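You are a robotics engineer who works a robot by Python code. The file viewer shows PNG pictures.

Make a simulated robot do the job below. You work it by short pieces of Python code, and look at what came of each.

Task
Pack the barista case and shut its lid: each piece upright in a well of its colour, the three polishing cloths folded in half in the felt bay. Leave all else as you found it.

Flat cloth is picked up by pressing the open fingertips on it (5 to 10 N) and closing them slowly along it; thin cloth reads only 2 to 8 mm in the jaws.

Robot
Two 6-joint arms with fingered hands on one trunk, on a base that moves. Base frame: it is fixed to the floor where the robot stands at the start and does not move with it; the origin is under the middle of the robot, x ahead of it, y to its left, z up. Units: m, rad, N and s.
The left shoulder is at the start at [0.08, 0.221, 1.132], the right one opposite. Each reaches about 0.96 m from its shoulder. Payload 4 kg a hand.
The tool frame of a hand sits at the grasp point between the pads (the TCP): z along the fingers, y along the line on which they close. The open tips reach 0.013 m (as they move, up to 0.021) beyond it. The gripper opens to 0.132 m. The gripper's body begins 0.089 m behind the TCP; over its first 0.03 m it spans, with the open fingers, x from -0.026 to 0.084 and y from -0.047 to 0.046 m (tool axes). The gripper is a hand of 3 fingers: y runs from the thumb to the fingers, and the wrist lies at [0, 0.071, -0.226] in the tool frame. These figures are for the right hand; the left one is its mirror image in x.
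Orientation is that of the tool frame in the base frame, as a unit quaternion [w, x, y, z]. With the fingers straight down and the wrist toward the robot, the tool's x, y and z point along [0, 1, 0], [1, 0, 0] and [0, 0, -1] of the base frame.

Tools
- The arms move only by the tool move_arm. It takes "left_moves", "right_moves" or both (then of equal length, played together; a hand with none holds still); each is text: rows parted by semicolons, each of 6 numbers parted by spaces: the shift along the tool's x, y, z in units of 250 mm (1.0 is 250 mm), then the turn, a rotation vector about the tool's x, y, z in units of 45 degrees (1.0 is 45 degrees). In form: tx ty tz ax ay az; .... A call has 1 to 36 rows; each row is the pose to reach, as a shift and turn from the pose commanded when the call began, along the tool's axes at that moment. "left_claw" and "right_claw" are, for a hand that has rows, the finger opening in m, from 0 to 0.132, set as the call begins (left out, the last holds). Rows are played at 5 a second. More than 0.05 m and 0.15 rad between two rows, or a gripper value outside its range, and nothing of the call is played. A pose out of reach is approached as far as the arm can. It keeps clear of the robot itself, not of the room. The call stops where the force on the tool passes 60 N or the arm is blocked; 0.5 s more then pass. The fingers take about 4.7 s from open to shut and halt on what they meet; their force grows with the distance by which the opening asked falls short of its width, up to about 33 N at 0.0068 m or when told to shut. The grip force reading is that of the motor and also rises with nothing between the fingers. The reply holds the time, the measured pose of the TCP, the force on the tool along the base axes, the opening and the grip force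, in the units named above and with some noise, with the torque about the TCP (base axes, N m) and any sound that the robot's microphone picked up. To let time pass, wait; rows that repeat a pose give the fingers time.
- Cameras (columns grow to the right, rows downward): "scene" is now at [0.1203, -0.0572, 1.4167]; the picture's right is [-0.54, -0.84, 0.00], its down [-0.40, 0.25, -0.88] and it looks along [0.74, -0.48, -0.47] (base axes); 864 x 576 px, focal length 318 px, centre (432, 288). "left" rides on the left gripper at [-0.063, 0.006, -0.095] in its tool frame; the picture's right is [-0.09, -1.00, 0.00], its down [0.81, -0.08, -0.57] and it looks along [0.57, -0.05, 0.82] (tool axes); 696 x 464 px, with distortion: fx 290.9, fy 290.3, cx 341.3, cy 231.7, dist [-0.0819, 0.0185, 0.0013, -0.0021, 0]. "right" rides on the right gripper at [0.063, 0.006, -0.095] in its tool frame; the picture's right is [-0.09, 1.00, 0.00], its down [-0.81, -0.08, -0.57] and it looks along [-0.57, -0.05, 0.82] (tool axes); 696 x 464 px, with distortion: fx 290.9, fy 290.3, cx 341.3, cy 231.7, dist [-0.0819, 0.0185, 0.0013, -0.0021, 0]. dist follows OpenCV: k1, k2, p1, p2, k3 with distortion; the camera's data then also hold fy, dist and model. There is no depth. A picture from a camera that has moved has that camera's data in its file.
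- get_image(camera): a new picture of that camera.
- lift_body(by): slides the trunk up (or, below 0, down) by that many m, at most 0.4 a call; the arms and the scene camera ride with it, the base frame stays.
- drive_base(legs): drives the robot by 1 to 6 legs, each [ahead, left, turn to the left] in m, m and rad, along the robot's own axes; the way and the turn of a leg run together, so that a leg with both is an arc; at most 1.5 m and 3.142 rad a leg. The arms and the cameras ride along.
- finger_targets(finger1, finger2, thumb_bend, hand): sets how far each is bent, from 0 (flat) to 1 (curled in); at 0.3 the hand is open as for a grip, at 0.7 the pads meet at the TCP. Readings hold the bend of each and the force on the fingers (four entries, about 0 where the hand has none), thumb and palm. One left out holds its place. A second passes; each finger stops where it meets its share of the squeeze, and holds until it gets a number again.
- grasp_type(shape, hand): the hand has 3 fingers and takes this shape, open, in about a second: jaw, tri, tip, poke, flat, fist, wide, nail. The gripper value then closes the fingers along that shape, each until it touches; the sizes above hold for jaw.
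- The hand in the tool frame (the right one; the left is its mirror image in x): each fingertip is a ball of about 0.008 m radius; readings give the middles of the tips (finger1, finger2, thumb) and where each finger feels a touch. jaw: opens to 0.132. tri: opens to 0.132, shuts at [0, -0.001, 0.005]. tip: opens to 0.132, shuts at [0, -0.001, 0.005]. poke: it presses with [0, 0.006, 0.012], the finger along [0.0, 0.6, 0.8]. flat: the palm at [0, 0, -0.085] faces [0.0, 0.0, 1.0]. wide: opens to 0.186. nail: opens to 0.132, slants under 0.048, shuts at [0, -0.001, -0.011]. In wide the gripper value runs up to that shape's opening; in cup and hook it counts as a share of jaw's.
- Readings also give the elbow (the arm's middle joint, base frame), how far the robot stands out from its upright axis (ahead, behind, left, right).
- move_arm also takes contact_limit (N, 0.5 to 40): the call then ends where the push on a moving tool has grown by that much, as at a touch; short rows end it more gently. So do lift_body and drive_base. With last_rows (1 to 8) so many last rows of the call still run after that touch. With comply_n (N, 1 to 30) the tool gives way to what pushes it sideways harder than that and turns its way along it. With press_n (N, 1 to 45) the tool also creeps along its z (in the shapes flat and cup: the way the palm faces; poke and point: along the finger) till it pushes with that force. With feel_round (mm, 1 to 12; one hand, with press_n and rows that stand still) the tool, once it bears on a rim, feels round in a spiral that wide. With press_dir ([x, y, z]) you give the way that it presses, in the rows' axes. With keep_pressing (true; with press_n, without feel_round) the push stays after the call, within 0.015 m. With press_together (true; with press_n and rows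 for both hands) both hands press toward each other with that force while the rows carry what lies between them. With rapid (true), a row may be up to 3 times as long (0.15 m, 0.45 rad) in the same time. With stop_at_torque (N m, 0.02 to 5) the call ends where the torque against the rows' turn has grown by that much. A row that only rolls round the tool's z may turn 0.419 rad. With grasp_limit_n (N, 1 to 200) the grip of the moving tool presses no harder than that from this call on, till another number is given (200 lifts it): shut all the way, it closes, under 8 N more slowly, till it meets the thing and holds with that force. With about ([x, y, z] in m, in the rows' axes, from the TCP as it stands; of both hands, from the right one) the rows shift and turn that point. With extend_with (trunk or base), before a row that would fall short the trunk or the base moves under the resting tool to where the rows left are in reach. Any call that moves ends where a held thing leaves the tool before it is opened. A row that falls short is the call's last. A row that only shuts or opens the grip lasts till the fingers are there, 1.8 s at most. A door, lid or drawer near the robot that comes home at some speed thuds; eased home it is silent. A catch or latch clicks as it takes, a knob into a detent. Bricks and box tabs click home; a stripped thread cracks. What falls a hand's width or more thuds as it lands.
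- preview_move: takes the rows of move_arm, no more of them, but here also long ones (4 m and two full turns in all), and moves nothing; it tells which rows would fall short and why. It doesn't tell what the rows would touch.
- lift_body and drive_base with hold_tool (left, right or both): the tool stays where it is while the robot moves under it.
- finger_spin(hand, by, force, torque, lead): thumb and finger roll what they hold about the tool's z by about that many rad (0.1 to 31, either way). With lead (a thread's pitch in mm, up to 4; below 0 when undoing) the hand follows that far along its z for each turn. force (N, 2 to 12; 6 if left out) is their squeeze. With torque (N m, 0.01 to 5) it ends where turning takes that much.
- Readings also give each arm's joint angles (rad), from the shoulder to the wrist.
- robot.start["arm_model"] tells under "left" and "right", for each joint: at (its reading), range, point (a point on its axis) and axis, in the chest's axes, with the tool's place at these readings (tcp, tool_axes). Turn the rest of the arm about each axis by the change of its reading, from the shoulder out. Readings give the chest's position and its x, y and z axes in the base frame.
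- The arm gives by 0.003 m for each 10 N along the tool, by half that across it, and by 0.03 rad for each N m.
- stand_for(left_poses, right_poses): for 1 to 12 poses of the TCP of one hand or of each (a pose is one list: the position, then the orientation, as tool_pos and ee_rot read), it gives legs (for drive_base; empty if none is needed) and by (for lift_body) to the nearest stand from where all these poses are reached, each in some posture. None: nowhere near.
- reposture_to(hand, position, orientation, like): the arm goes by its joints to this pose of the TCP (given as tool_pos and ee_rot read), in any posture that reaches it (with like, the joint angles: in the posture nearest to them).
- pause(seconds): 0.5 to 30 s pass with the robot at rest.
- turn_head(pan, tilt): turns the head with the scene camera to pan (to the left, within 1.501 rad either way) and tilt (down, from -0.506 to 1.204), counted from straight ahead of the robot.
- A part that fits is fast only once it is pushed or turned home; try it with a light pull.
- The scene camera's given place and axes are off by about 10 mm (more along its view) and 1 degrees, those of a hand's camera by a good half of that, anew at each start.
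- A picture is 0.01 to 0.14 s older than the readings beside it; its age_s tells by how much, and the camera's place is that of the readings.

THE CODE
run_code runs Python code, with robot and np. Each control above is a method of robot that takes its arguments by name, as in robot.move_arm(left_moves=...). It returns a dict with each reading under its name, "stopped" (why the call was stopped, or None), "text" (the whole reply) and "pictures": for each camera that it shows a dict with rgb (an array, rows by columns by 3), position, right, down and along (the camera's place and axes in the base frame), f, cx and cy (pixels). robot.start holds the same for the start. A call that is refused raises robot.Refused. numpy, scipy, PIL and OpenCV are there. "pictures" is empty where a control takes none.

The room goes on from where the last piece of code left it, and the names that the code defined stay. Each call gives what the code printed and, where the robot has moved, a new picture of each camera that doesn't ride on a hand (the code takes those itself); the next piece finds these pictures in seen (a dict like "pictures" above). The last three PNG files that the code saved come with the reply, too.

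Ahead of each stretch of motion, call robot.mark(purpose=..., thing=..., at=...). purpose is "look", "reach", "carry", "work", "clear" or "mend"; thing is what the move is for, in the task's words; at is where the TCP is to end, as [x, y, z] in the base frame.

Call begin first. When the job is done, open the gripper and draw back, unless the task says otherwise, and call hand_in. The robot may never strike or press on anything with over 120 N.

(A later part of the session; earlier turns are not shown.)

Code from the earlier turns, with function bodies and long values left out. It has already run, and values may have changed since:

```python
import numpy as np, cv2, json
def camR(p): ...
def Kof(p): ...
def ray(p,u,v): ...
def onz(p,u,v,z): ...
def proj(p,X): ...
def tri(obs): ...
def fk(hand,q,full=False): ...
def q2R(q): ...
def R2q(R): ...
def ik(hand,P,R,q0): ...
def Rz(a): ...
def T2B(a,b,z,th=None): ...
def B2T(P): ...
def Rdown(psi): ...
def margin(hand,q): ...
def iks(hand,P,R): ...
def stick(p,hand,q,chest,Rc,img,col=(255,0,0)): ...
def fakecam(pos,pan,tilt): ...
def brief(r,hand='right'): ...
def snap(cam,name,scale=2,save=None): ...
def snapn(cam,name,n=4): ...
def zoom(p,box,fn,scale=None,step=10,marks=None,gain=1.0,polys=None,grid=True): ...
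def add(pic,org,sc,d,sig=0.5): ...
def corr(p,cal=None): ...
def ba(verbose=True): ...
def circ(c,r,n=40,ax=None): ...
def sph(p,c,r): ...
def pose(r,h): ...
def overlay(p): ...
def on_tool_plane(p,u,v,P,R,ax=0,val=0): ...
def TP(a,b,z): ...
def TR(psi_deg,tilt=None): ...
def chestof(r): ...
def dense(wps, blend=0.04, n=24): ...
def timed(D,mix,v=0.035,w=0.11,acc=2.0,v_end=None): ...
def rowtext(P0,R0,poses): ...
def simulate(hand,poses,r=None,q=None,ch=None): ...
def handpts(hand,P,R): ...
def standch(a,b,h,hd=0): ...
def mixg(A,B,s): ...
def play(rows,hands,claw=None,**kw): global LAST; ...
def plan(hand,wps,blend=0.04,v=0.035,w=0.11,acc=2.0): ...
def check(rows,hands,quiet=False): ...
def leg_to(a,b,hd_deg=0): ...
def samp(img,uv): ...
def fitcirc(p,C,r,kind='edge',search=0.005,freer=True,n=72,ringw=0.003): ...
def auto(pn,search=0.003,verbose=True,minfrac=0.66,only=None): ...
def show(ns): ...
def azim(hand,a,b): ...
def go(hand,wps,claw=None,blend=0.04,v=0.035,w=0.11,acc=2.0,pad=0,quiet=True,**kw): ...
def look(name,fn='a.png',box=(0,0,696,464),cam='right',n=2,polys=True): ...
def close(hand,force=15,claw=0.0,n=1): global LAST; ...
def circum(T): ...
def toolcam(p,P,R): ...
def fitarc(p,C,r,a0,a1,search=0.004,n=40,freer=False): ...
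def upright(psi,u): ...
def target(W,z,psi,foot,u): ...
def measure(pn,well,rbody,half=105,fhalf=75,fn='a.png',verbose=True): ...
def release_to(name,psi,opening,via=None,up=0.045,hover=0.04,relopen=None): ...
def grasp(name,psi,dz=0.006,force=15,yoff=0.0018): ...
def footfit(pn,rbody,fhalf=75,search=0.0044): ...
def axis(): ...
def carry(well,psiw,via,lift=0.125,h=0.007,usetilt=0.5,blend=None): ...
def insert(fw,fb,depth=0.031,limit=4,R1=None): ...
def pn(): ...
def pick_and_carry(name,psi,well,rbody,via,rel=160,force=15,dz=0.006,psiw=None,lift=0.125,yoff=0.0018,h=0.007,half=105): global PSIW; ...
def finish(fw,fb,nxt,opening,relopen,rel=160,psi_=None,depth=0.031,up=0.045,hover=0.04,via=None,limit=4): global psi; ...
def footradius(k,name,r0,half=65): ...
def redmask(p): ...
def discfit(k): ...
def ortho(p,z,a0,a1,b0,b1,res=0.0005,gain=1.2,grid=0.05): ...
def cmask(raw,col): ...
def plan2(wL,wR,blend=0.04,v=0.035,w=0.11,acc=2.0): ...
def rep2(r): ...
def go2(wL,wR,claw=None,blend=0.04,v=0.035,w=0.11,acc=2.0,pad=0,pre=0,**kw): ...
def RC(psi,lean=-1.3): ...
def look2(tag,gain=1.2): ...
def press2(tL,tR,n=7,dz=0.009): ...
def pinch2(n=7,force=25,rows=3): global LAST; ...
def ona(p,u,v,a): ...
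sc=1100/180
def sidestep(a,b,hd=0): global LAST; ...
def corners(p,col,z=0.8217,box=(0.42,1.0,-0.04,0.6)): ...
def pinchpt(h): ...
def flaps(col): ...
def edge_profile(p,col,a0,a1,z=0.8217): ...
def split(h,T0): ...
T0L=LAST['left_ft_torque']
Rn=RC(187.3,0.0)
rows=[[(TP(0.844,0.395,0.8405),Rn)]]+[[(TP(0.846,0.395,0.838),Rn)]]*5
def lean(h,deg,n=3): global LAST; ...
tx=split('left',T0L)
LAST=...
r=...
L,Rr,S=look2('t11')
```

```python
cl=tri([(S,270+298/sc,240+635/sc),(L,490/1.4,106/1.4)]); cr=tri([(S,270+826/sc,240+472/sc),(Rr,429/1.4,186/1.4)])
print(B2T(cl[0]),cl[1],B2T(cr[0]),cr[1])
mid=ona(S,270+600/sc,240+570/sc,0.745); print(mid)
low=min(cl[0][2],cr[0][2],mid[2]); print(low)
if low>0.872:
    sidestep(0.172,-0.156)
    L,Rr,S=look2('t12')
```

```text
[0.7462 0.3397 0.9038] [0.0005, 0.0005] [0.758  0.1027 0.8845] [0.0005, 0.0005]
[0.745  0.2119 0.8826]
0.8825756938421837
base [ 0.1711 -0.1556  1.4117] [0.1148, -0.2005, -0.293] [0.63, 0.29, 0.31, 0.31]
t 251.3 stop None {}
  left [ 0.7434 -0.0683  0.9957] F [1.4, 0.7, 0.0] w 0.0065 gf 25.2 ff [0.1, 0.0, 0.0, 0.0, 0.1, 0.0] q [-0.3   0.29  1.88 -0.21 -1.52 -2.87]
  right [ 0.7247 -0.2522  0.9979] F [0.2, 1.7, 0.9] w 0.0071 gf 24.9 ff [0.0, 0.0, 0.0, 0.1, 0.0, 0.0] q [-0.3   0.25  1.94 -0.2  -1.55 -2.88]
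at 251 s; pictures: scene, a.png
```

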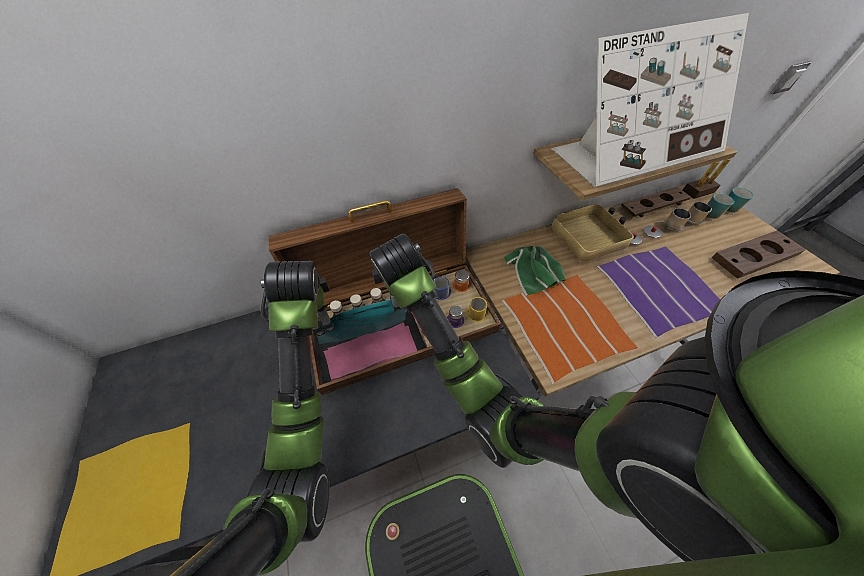

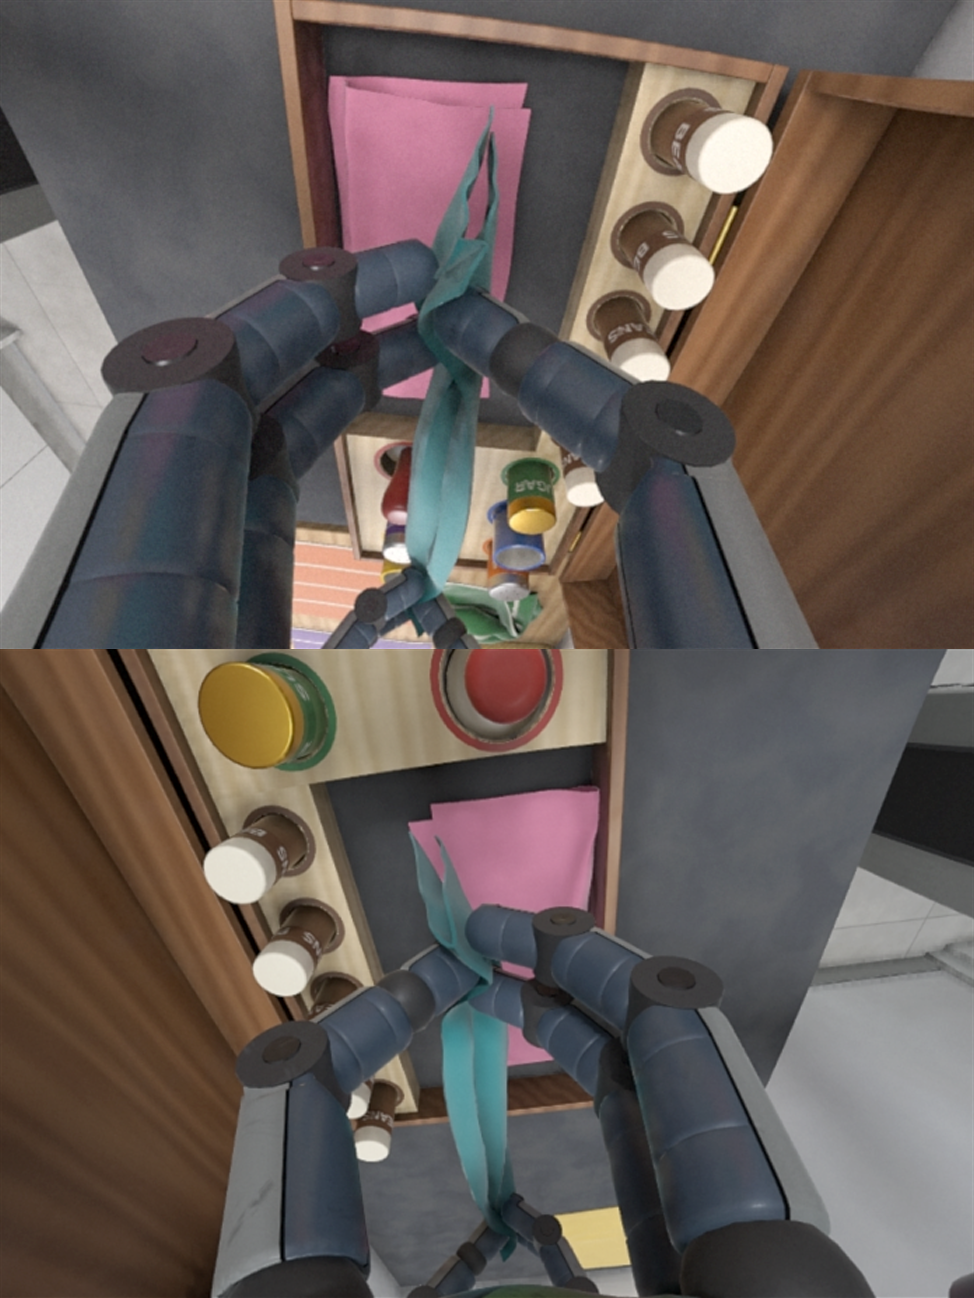

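```python
bL,bR=-0.063,-0.247
wL=[(TP(0.788,bL,0.947),RC(183)),(TP(0.807,bL,0.925),RC(183,2)),(TP(0.768,bL,0.890),RC(183,12)),(TP(0.722,bL,0.868),RC(182,22))]
wR=[(TP(0.763,bR,0.965),RC(177)),(TP(0.782,bR,0.943),RC(177,0)),(TP(0.742,bR,0.903),RC(177,7)),(TP(0.697,bR,0.877),RC(178,12))]
robot.mark(purpose='work',thing='teal polishing cloth (lay it folded in the felt bay)',at=wR[-1][0].tolist())
r=go2(wL,wR,v=0.014,blend=[0.015,0.008,0.02],pad=1)
L,Rr,S=look2('t13'); zoom(S,(290,250,480,410),'b.png',grid=False,gain=1.2)
```

```text
t 255.7 stop None {}
  left [ 0.7219 -0.0648  0.8679] F [2.3, 1.1, -0.3] w 0.0065 gf 24.9 ff [0.1, 0.0, 0.0, 0.0, 0.1, 0.0] q [-0.39 -0.09  1.82 -0.56 -0.77 -2.51]
  right [ 0.6967 -0.2488  0.8771] F [0.4, 1.4, 0.8] w 0.0071 gf 24.9 ff [0.1, 0.0, 0.1, 0.0, 0.0, 0.0] q [-0.39 -0.05  1.88 -0.39 -0.99 -2.65]
at 256 s; pictures: scene, a.png, b.png
```

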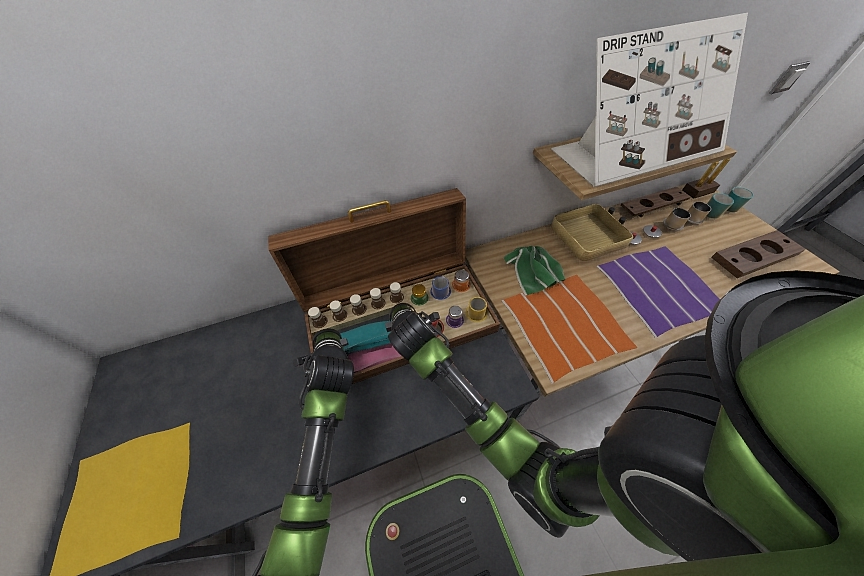

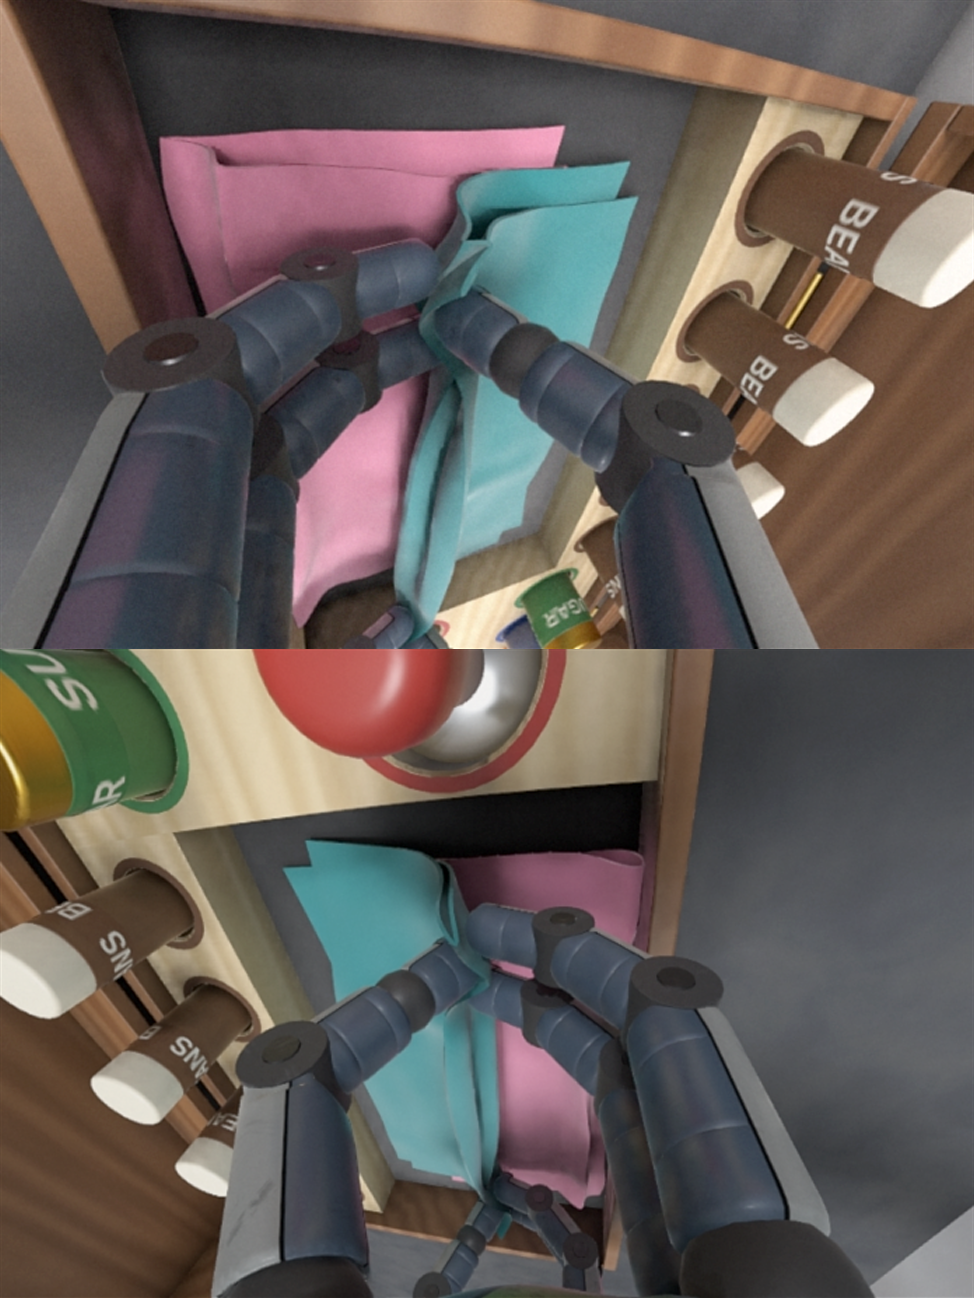

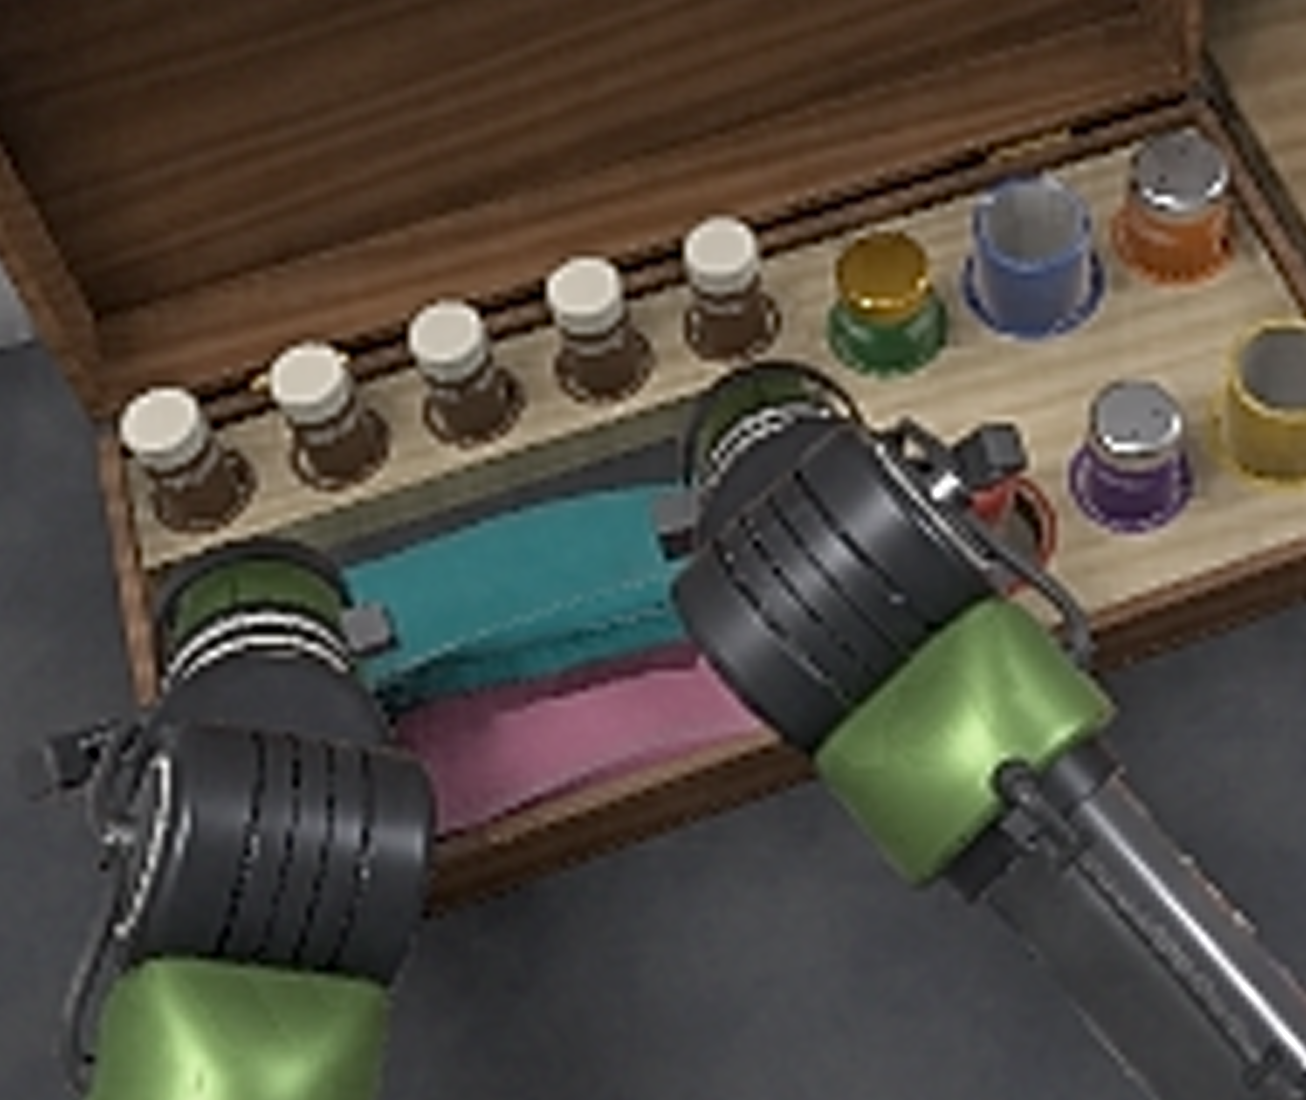

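```python
PL,RL=pose(LAST,'left'); PR,RR=pose(LAST,'right')
tl=B2T(PL); tr=B2T(PR); print(tl,tr)
robot.mark(purpose='clear',thing='teal polishing cloth',at=list(map(float,TP(tr[0],tr[1],0.96))))
r=play([[(PL,RL),(PR,RR)]]*2,['left','right'],claw=[0.025,0.025]); rep2(r)
L,Rr,S=look2('tealrel')
```

```text
[ 0.7219 -0.0648  0.8679] [ 0.6967 -0.2488  0.8771]
t 256.8 stop None {}
  left [ 0.722  -0.0644  0.8677] F [2.8, 1.5, -0.3] w 0.0252 gf 0.0 ff [0.0, 0.0, 0.1, 0.0, 0.0, 0.0] q [-0.38 -0.09  1.82 -0.56 -0.77 -2.51]
  right [ 0.6967 -0.2488  0.8772] F [0.0, 0.4, 0.7] w 0.0248 gf 0.0 ff [0.0, 0.1, 0.1, 0.0, 0.0, 0.0] q [-0.39 -0.05  1.88 -0.39 -1.   -2.65]
at 257 s; pictures: scene, a.png
```

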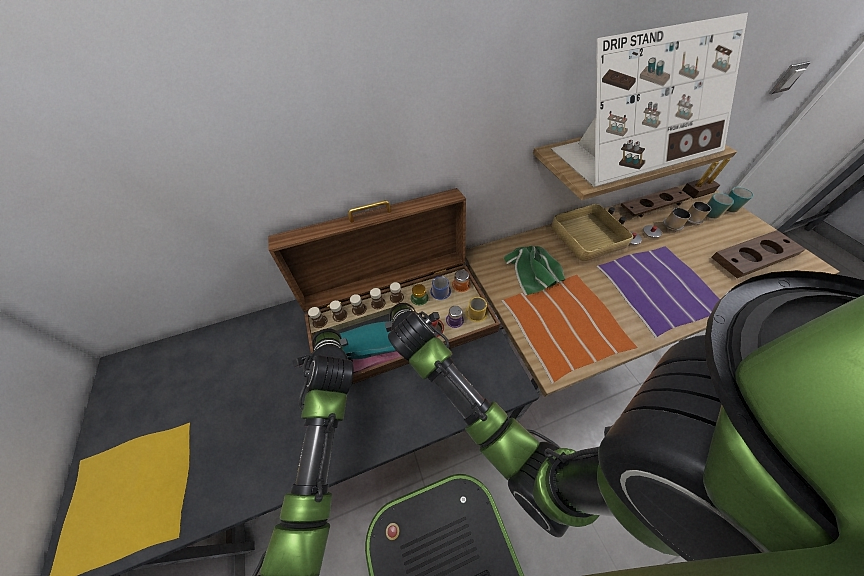

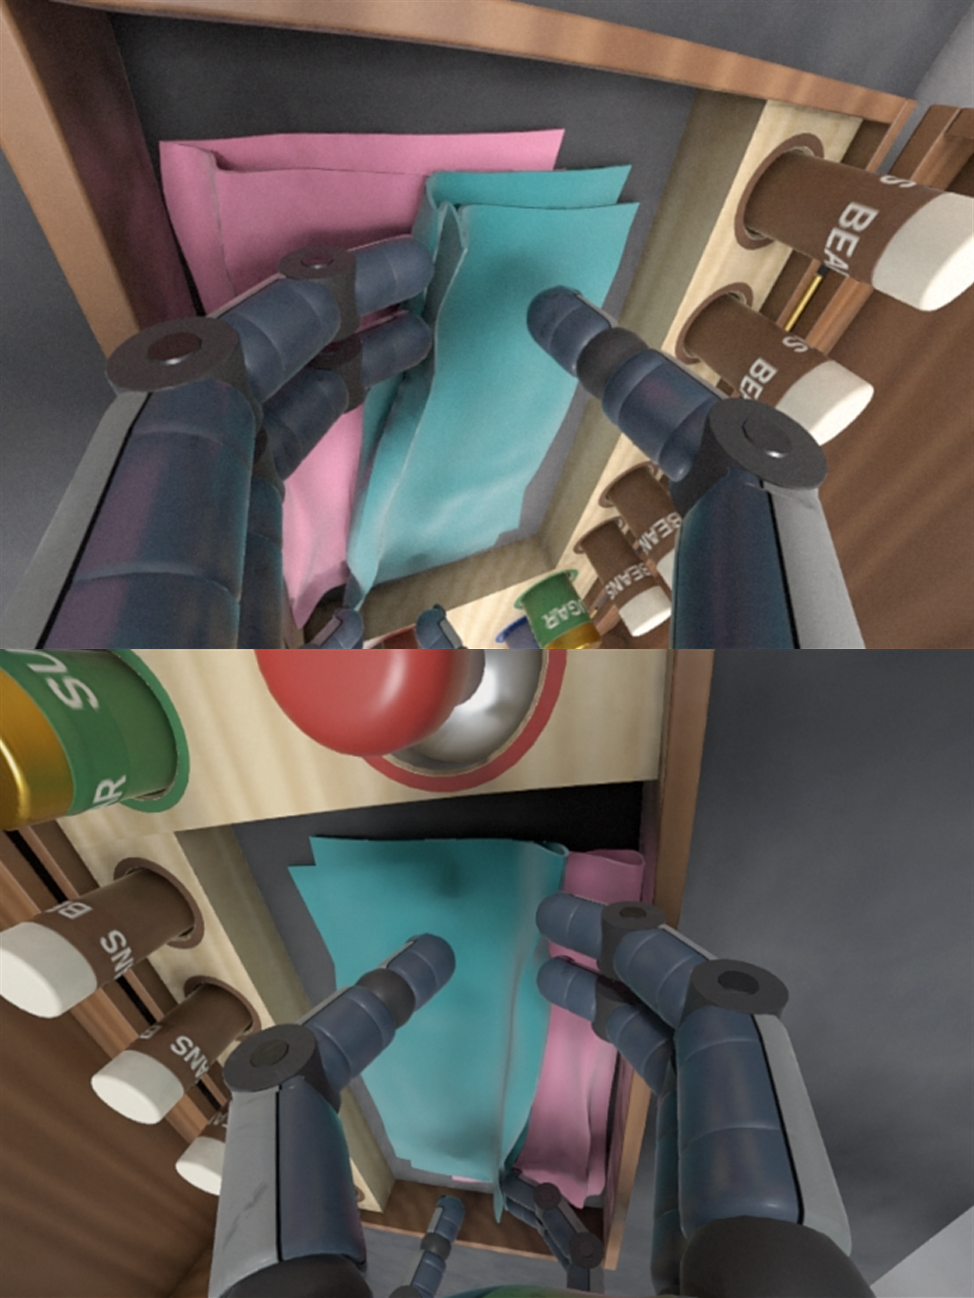

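```python
for h in ['left','right']:
    P,R=pose(LAST,h)
    print(h,[B2T(P+R@np.array(t)).round(4) for t in LAST[h+'_fingertips']])
zoom(L,(250,80,480,300),'b.png',scale=4,grid=False,gain=1.3); zoom(Rr,(250,80,480,400),'c.png',scale=3,grid=False,gain=1.3)
```

```text
left [array([ 0.7052, -0.0525,  0.8547]), array([ 0.7051, -0.0771,  0.8548]), array([ 0.7439, -0.0637,  0.8721])]
right [array([ 0.6774, -0.2607,  0.867 ]), array([ 0.6779, -0.2351,  0.8677]), array([ 0.7194, -0.2495,  0.8778])]
at 257 s; pictures: b.png, c.png
```

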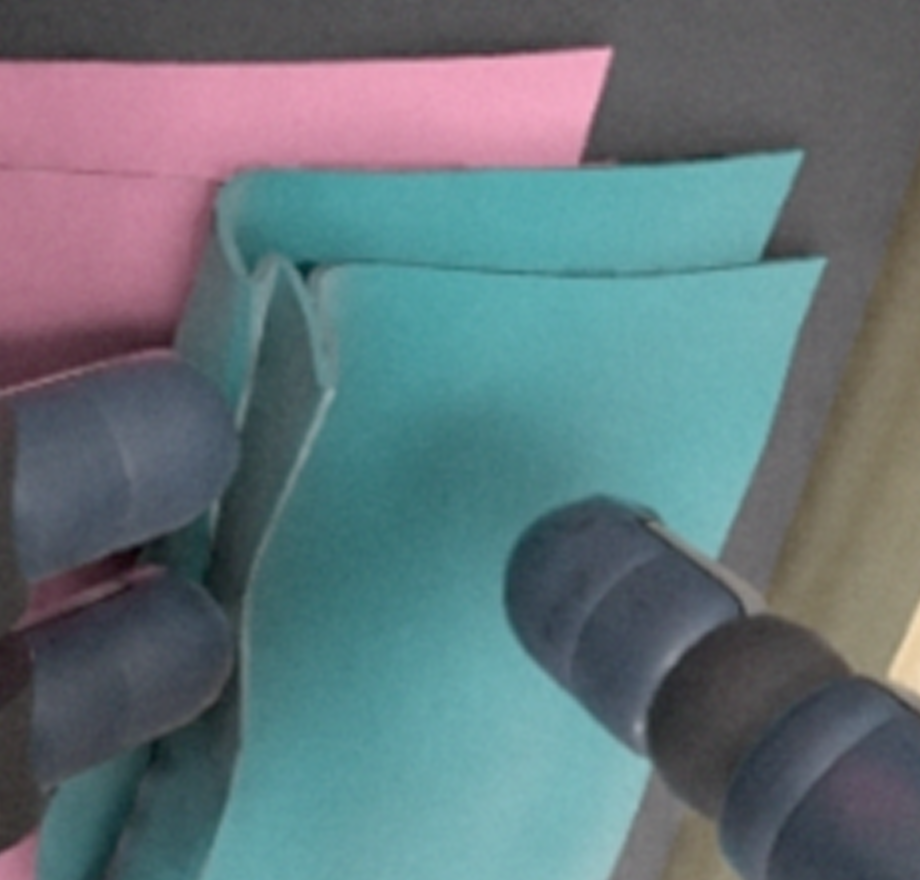

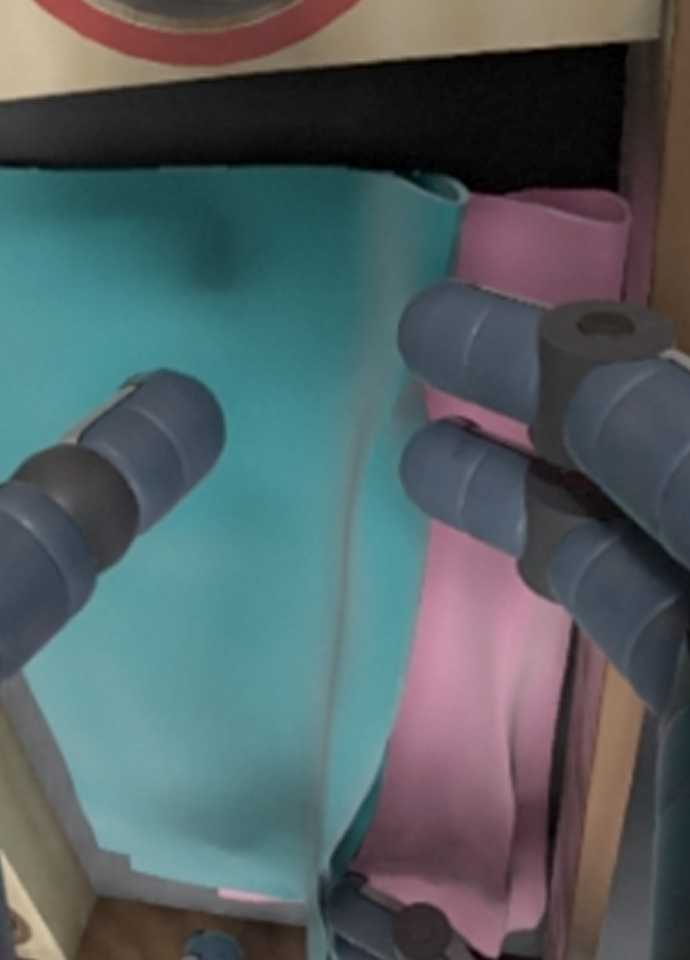

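```python
PL,RL=pose(LAST,'left'); PR,RR=pose(LAST,'right')
go2([(TP(0.684,-0.0645,0.880),RL),(TP(0.670,-0.0645,0.96),RC(182,5))],[(TP(0.692,-0.249,0.895),RR),(TP(0.67,-0.249,0.96),RC(178,5))],blend=0.012,v=0.022)
L,Rr,S=look2('tealup')
```

```text
t 259.0 stop None {}
  left [ 0.6695 -0.0642  0.9602] F [1.9, 1.5, -0.1] w 0.0252 gf 0.1 ff [0.1, 0.0, 0.0, 0.0, 0.0, 0.1] q [-0.37  0.    2.11 -0.29 -1.37 -2.79]
  right [ 0.6701 -0.2484  0.9601] F [-0.2, 0.2, 0.5] w 0.0248 gf 0.0 ff [0.1, 0.0, 0.1, 0.0, 0.1, 0.0] q [-0.4   0.02  2.09 -0.31 -1.37 -2.77]
at 259 s; pictures: scene, a.png
```

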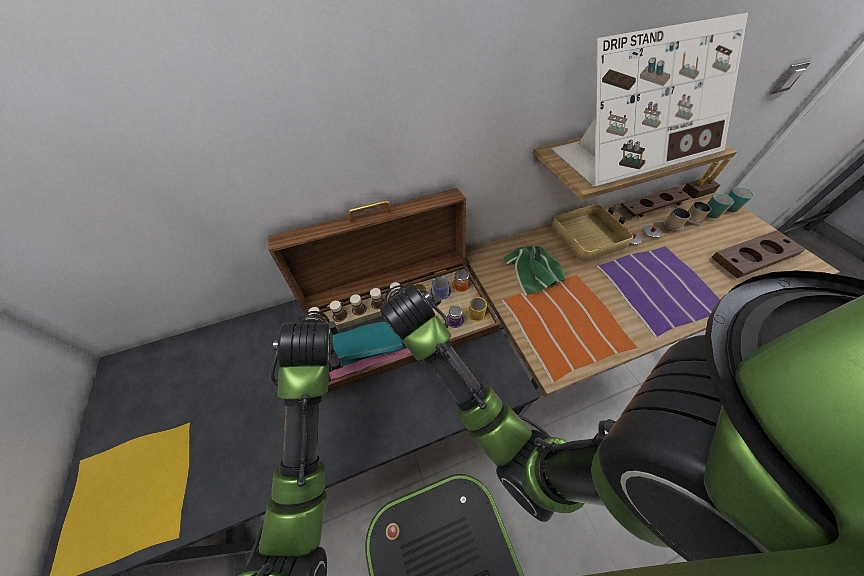

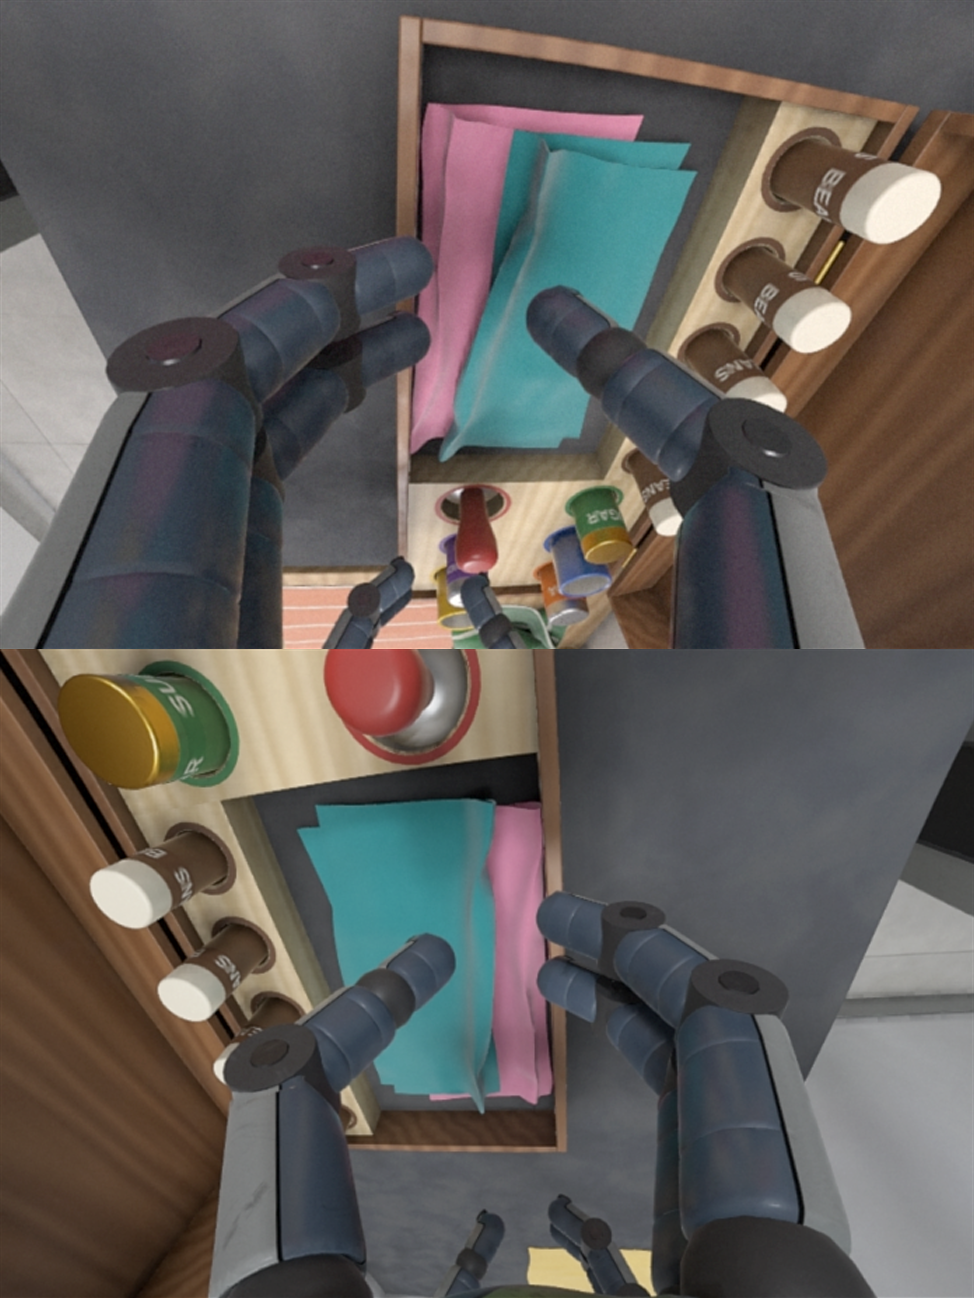

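```python
zoom(L,(280,60,520,350),'b.png',scale=4,grid=True,gain=1.3); zoom(Rr,(200,90,410,350),'c.png',scale=4,grid=True,gain=1.3)
```

```text
at 259 s; pictures: b.png, c.png
```

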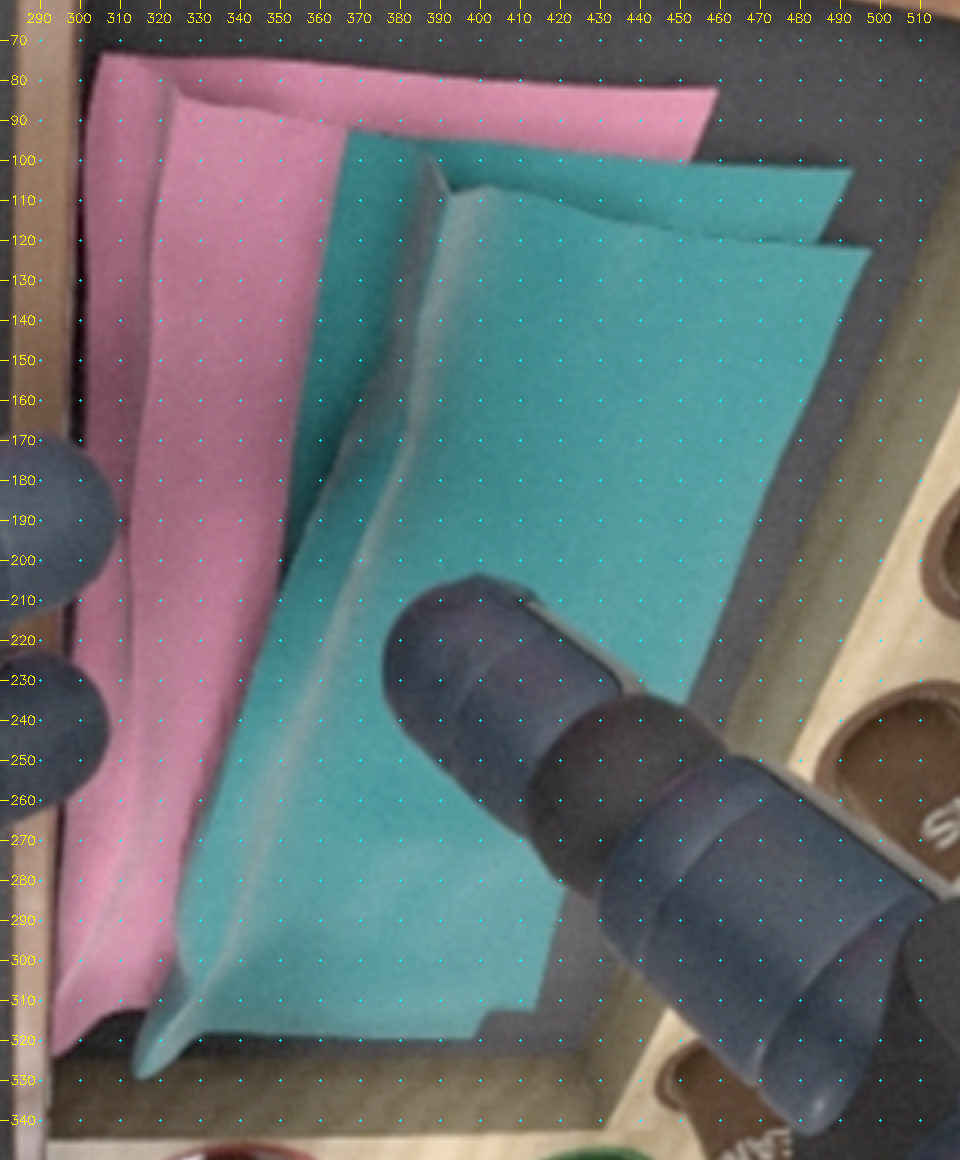

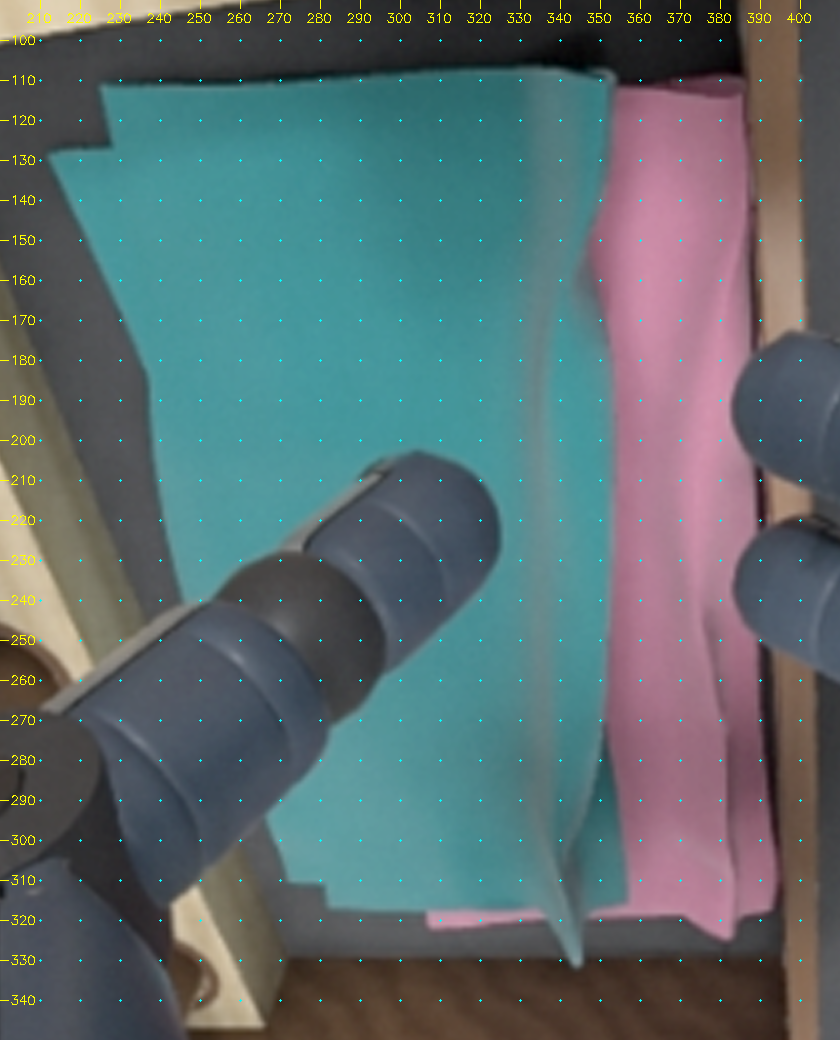

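```python
for n,(ul,ur) in dict(finL=((386.5,97),(344,332)),foldR=((315,330),(353,108)),foldL=((366.5,92),(356.5,316)),botBL=((493,102.5),(281.5,317)),topBL=((497.5,122.5),(272,310.5)),botBR=((399,319.5),(225,111)),topBR=((413.5,312.5),(212,128)),pinkfinL=((323,82),(383,325)),pinkfoldR=((294,324),(386,113))).items():
    X,e=tri([(L,*ul),(Rr,*ur)]); print(n,B2T(X).round(4),e)
```

```text
finL [ 0.7072 -0.0342  0.8558] [0.0034, 0.0034]
foldR [ 0.6753 -0.2762  0.8519] [0.0008, 0.0008]
foldL [ 0.6958 -0.0358  0.8345] [0.0013, 0.0013]
botBL [ 0.7932 -0.0308  0.8317] [0.0013, 0.0013]
topBL [ 0.8023 -0.0445  0.8326] [0.001, 0.001]
botBR [ 0.7782 -0.2821  0.8326] [0.0004, 0.0004]
topBR [ 0.7943 -0.2703  0.8318] [0.0001, 0.0001]
pinkfinL [ 0.6646 -0.0314  0.8448] [0.0008, 0.0008]
pinkfoldR [ 0.6525 -0.27    0.849 ] [0.0004, 0.0004]
at 259 s; pictures: none, as the robot has not moved
```

```python
robot.mark(purpose='reach',thing='yellow polishing cloth',at=list(map(float,TP(0.570,0.355,0.836))))
sidestep(0.165,0.17)
L,Rr,S=look2('y0')
print(corners(S,'yellow',box=(0.42,0.8,0.25,0.583)))
print(azim('right',0.57,0.355),azim('left',0.57,0.355),azim('right',0.57,0.17))
```

```text
base [0.1682 0.1792 1.4117] [0.2072, 0.1278, -0.287] [0.56, 0.29, 0.31, 0.32]
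t 261.4 stop None {}
  left [0.667  0.2786 0.9602] F [1.9, 1.2, -0.2] w 0.0252 gf 0.1 ff [0.0, 0.0, 0.0, 0.1, 0.0, 0.0] q [-0.36  0.    2.1  -0.29 -1.37 -2.79]
  right [0.669  0.0941 0.9598] F [0.0, 0.8, 0.6] w 0.0248 gf 0.1 ff [0.1, 0.0, 0.0, 0.1, 0.0, 0.1] q [-0.4   0.02  2.09 -0.31 -1.37 -2.77]
{'FL': array([0.4475, 0.56  ]), 'BL': array([0.69  , 0.5605]), 'FR': array([0.4495, 0.328 ]), 'BR': array([0.6485, 0.322 ])}
50.811929944581586 -7.9571011889278624 33.20686650145899
at 261 s; pictures: scene, a.png
```

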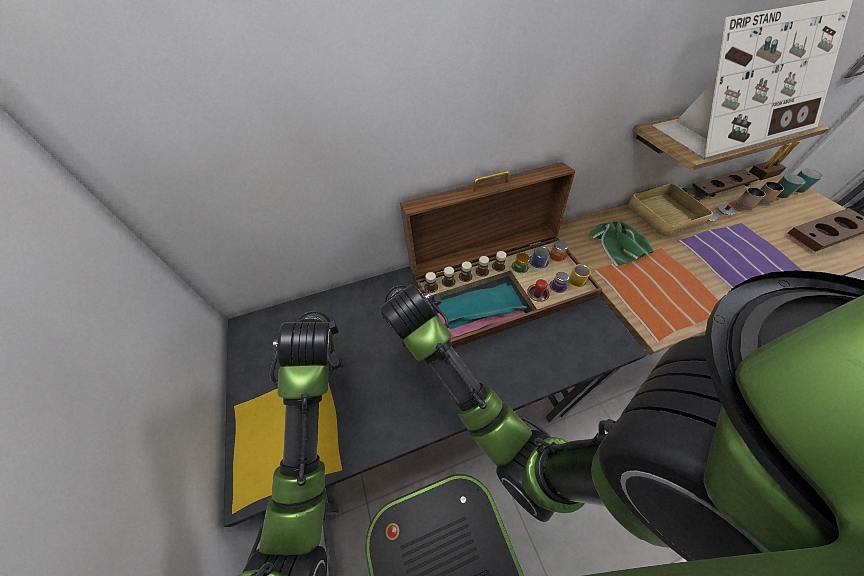

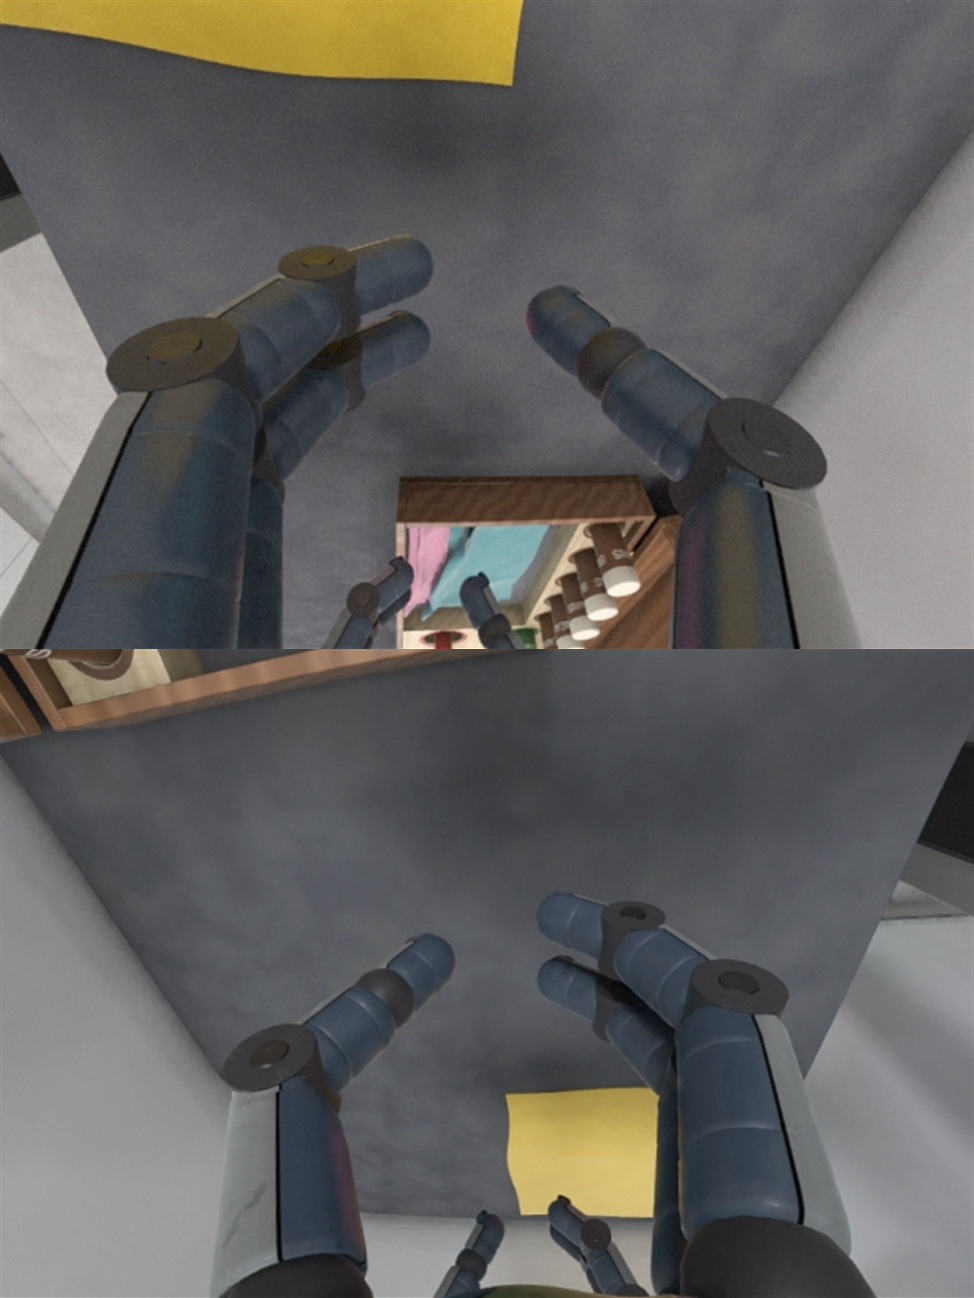

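```python
robot.mark(purpose='reach',thing='yellow polishing cloth',at=list(map(float,TP(0.570,0.355,0.836))))
go2([(TP(0.575,0.352,0.885),RC(182,-0.65)),(TP(0.570,0.355,0.8425),RC(182,-0.65))],[(TP(0.62,0.03,0.94),RC(178,1)),(TP(0.59,0.0,0.93),RC(178,-0.65))],claw=[0.05,0.05],blend=0.03,v=0.03)
T0L=LAST['left_ft_torque']; print(T0L,LAST['left_fingertips'])
L,Rr,S=look2('y1')
print(corners(Rr,'yellow',box=(0.42,0.8,0.25,0.583)),B2T(pinchpt('left')[0]))
```

```text
t 264.4 stop None {}
  left [0.5702 0.3558 0.8423] F [1.5, 1.2, 0.5] w 0.0493 gf 0.0 ff [0.0, 0.0, 0.0, 0.0, 0.0, 0.0] q [-0.19 -0.32  2.08 -0.16 -1.08 -2.89]
  right [0.5907 0.0011 0.9299] F [0.4, 0.2, 0.8] w 0.049 gf 0.0 ff [0.0, 0.0, 0.0, 0.0, 0.0, 0.0] q [-0.15 -0.22  2.25 -0.12 -1.36 -2.97]
[-0.2, 0.22, 0.04] [[-0.0118, 0.033, 0.0056], [0.0118, 0.0325, 0.0044], [-0.0002, -0.0349, 0.0036]]
{'FL': array([0.4605, 0.4135]), 'BL': array([0.636 , 0.4255]), 'FR': array([0.457, 0.333]), 'BR': array([0.688 , 0.3325])} [0.5713 0.3559 0.838 ]
at 264 s; pictures: scene, a.png
```

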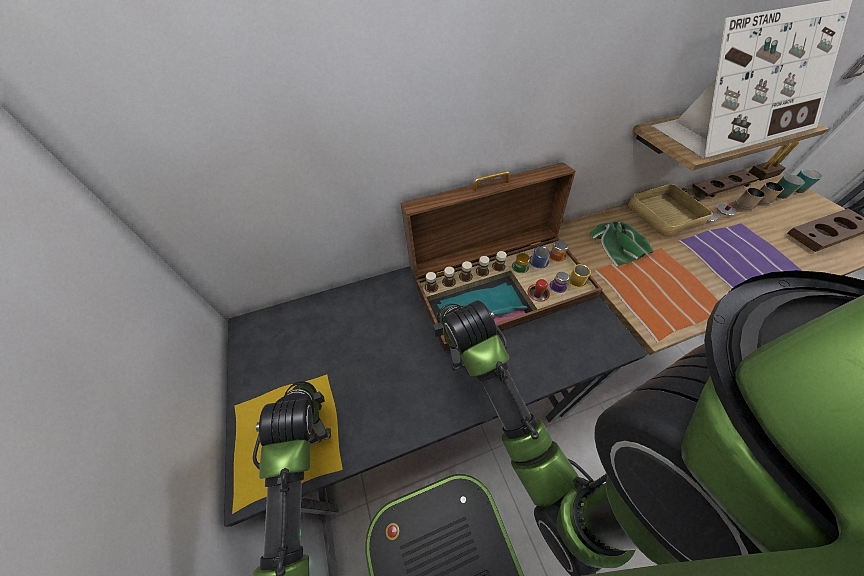

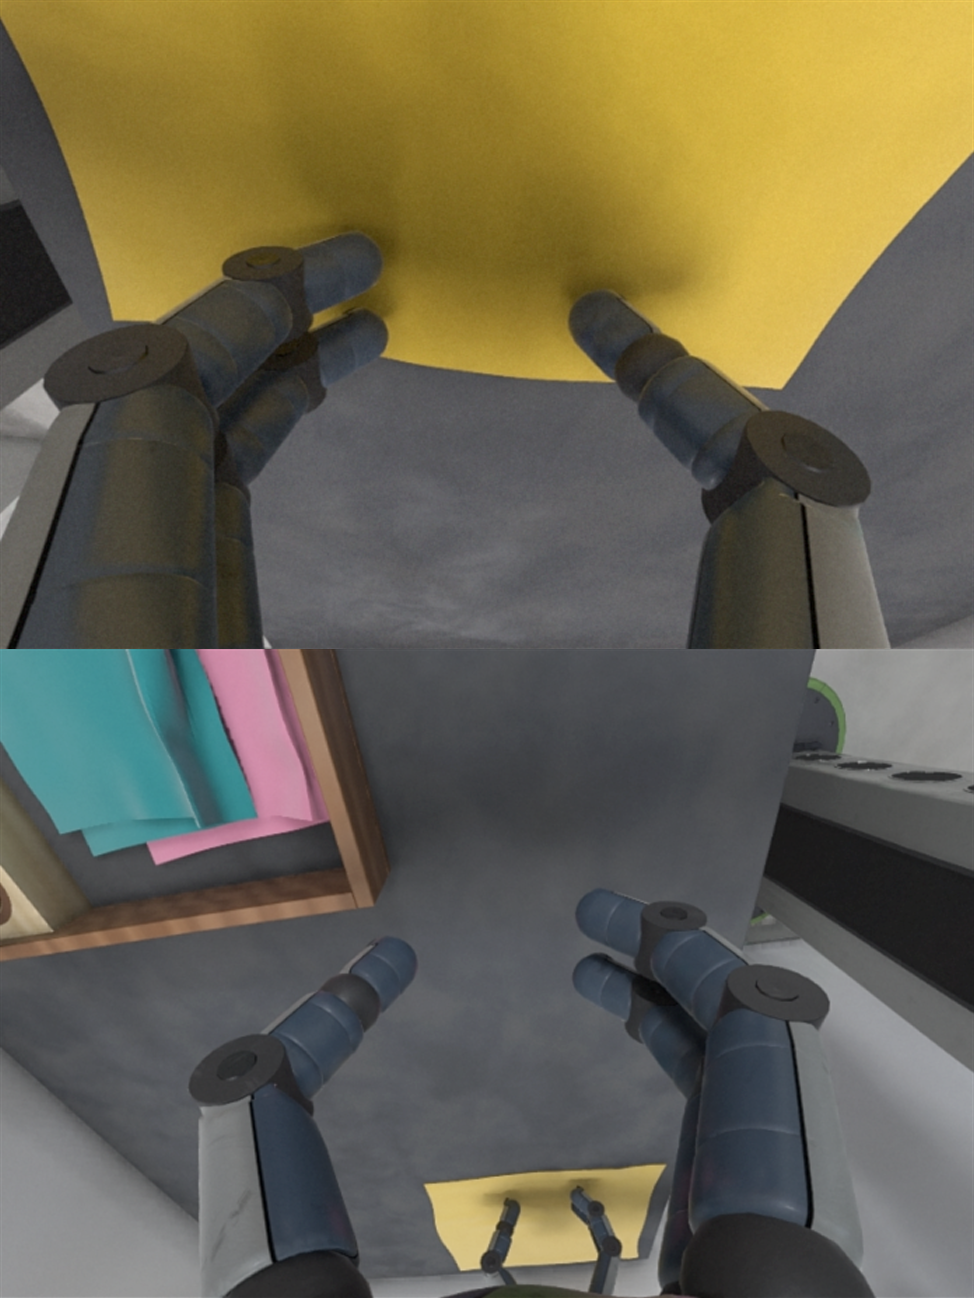

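```python
robot.mark(purpose='work',thing='yellow polishing cloth',at=list(map(float,TP(0.578,0.17,0.835))))
P,R=pose(LAST,'left'); t0=B2T(P)
rows=[(TP(t0[0],t0[1],t0[2]-d),R) for d in (0.004,0.007,0.007,0.007)]
z=t0[2]-0.007
s=np.linspace(0,1,13)[1:]; s=(1-np.cos(np.pi*s))/2
rows+=[(TP(t0[0]+(0.578-t0[0])*k,t0[1]+(0.168-t0[1])*k,z),R) for k in s]
rows=[[x] for x in rows]
print(check(rows,['left'],True))
r=play(rows,['left'],press_n=5); rep2(r)
L,Rr,S=look2('y2')
print(corners(L,'yellow',box=(0.42,0.8,0.05,0.583)),corners(Rr,'yellow',box=(0.42,0.8,0.05,0.583)),corners(S,'yellow',box=(0.42,0.8,0.05,0.583)))
```

```text
True
t 268.3 stop None {}
  left [0.5781 0.1687 0.835 ] F [2.1, 5.0, 5.0] w 0.0503 gf 0.0 ff [0.1, 0.0, 0.0, 0.0, 0.1, 0.0] q [-0.74 -0.07  1.83 -0.48 -1.26 -2.34]
  right [0.59   0.0009 0.9305] F [-0.1, 0.1, 0.4] w 0.049 gf 0.0 ff [0.0, 0.0, 0.0, 0.0, 0.0, 0.1] q [-0.15 -0.22  2.26 -0.12 -1.36 -2.97]
{'FL': array([0.4705, 0.2275]), 'BL': array([0.6895, 0.2345]), 'FR': array([0.4545, 0.146 ]), 'BR': array([0.6965, 0.143 ])} {'FL': array([0.4835, 0.371 ]), 'BL': array([0.688 , 0.3635]), 'FR': array([0.4955, 0.152 ]), 'BR': array([0.696, 0.142])} {'FL': array([0.422, 0.373]), 'BL': array([0.7015, 0.3735]), 'FR': array([0.457 , 0.1495]), 'BR': array([0.7015, 0.198 ])}
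at 268 s; pictures: scene, a.png
```

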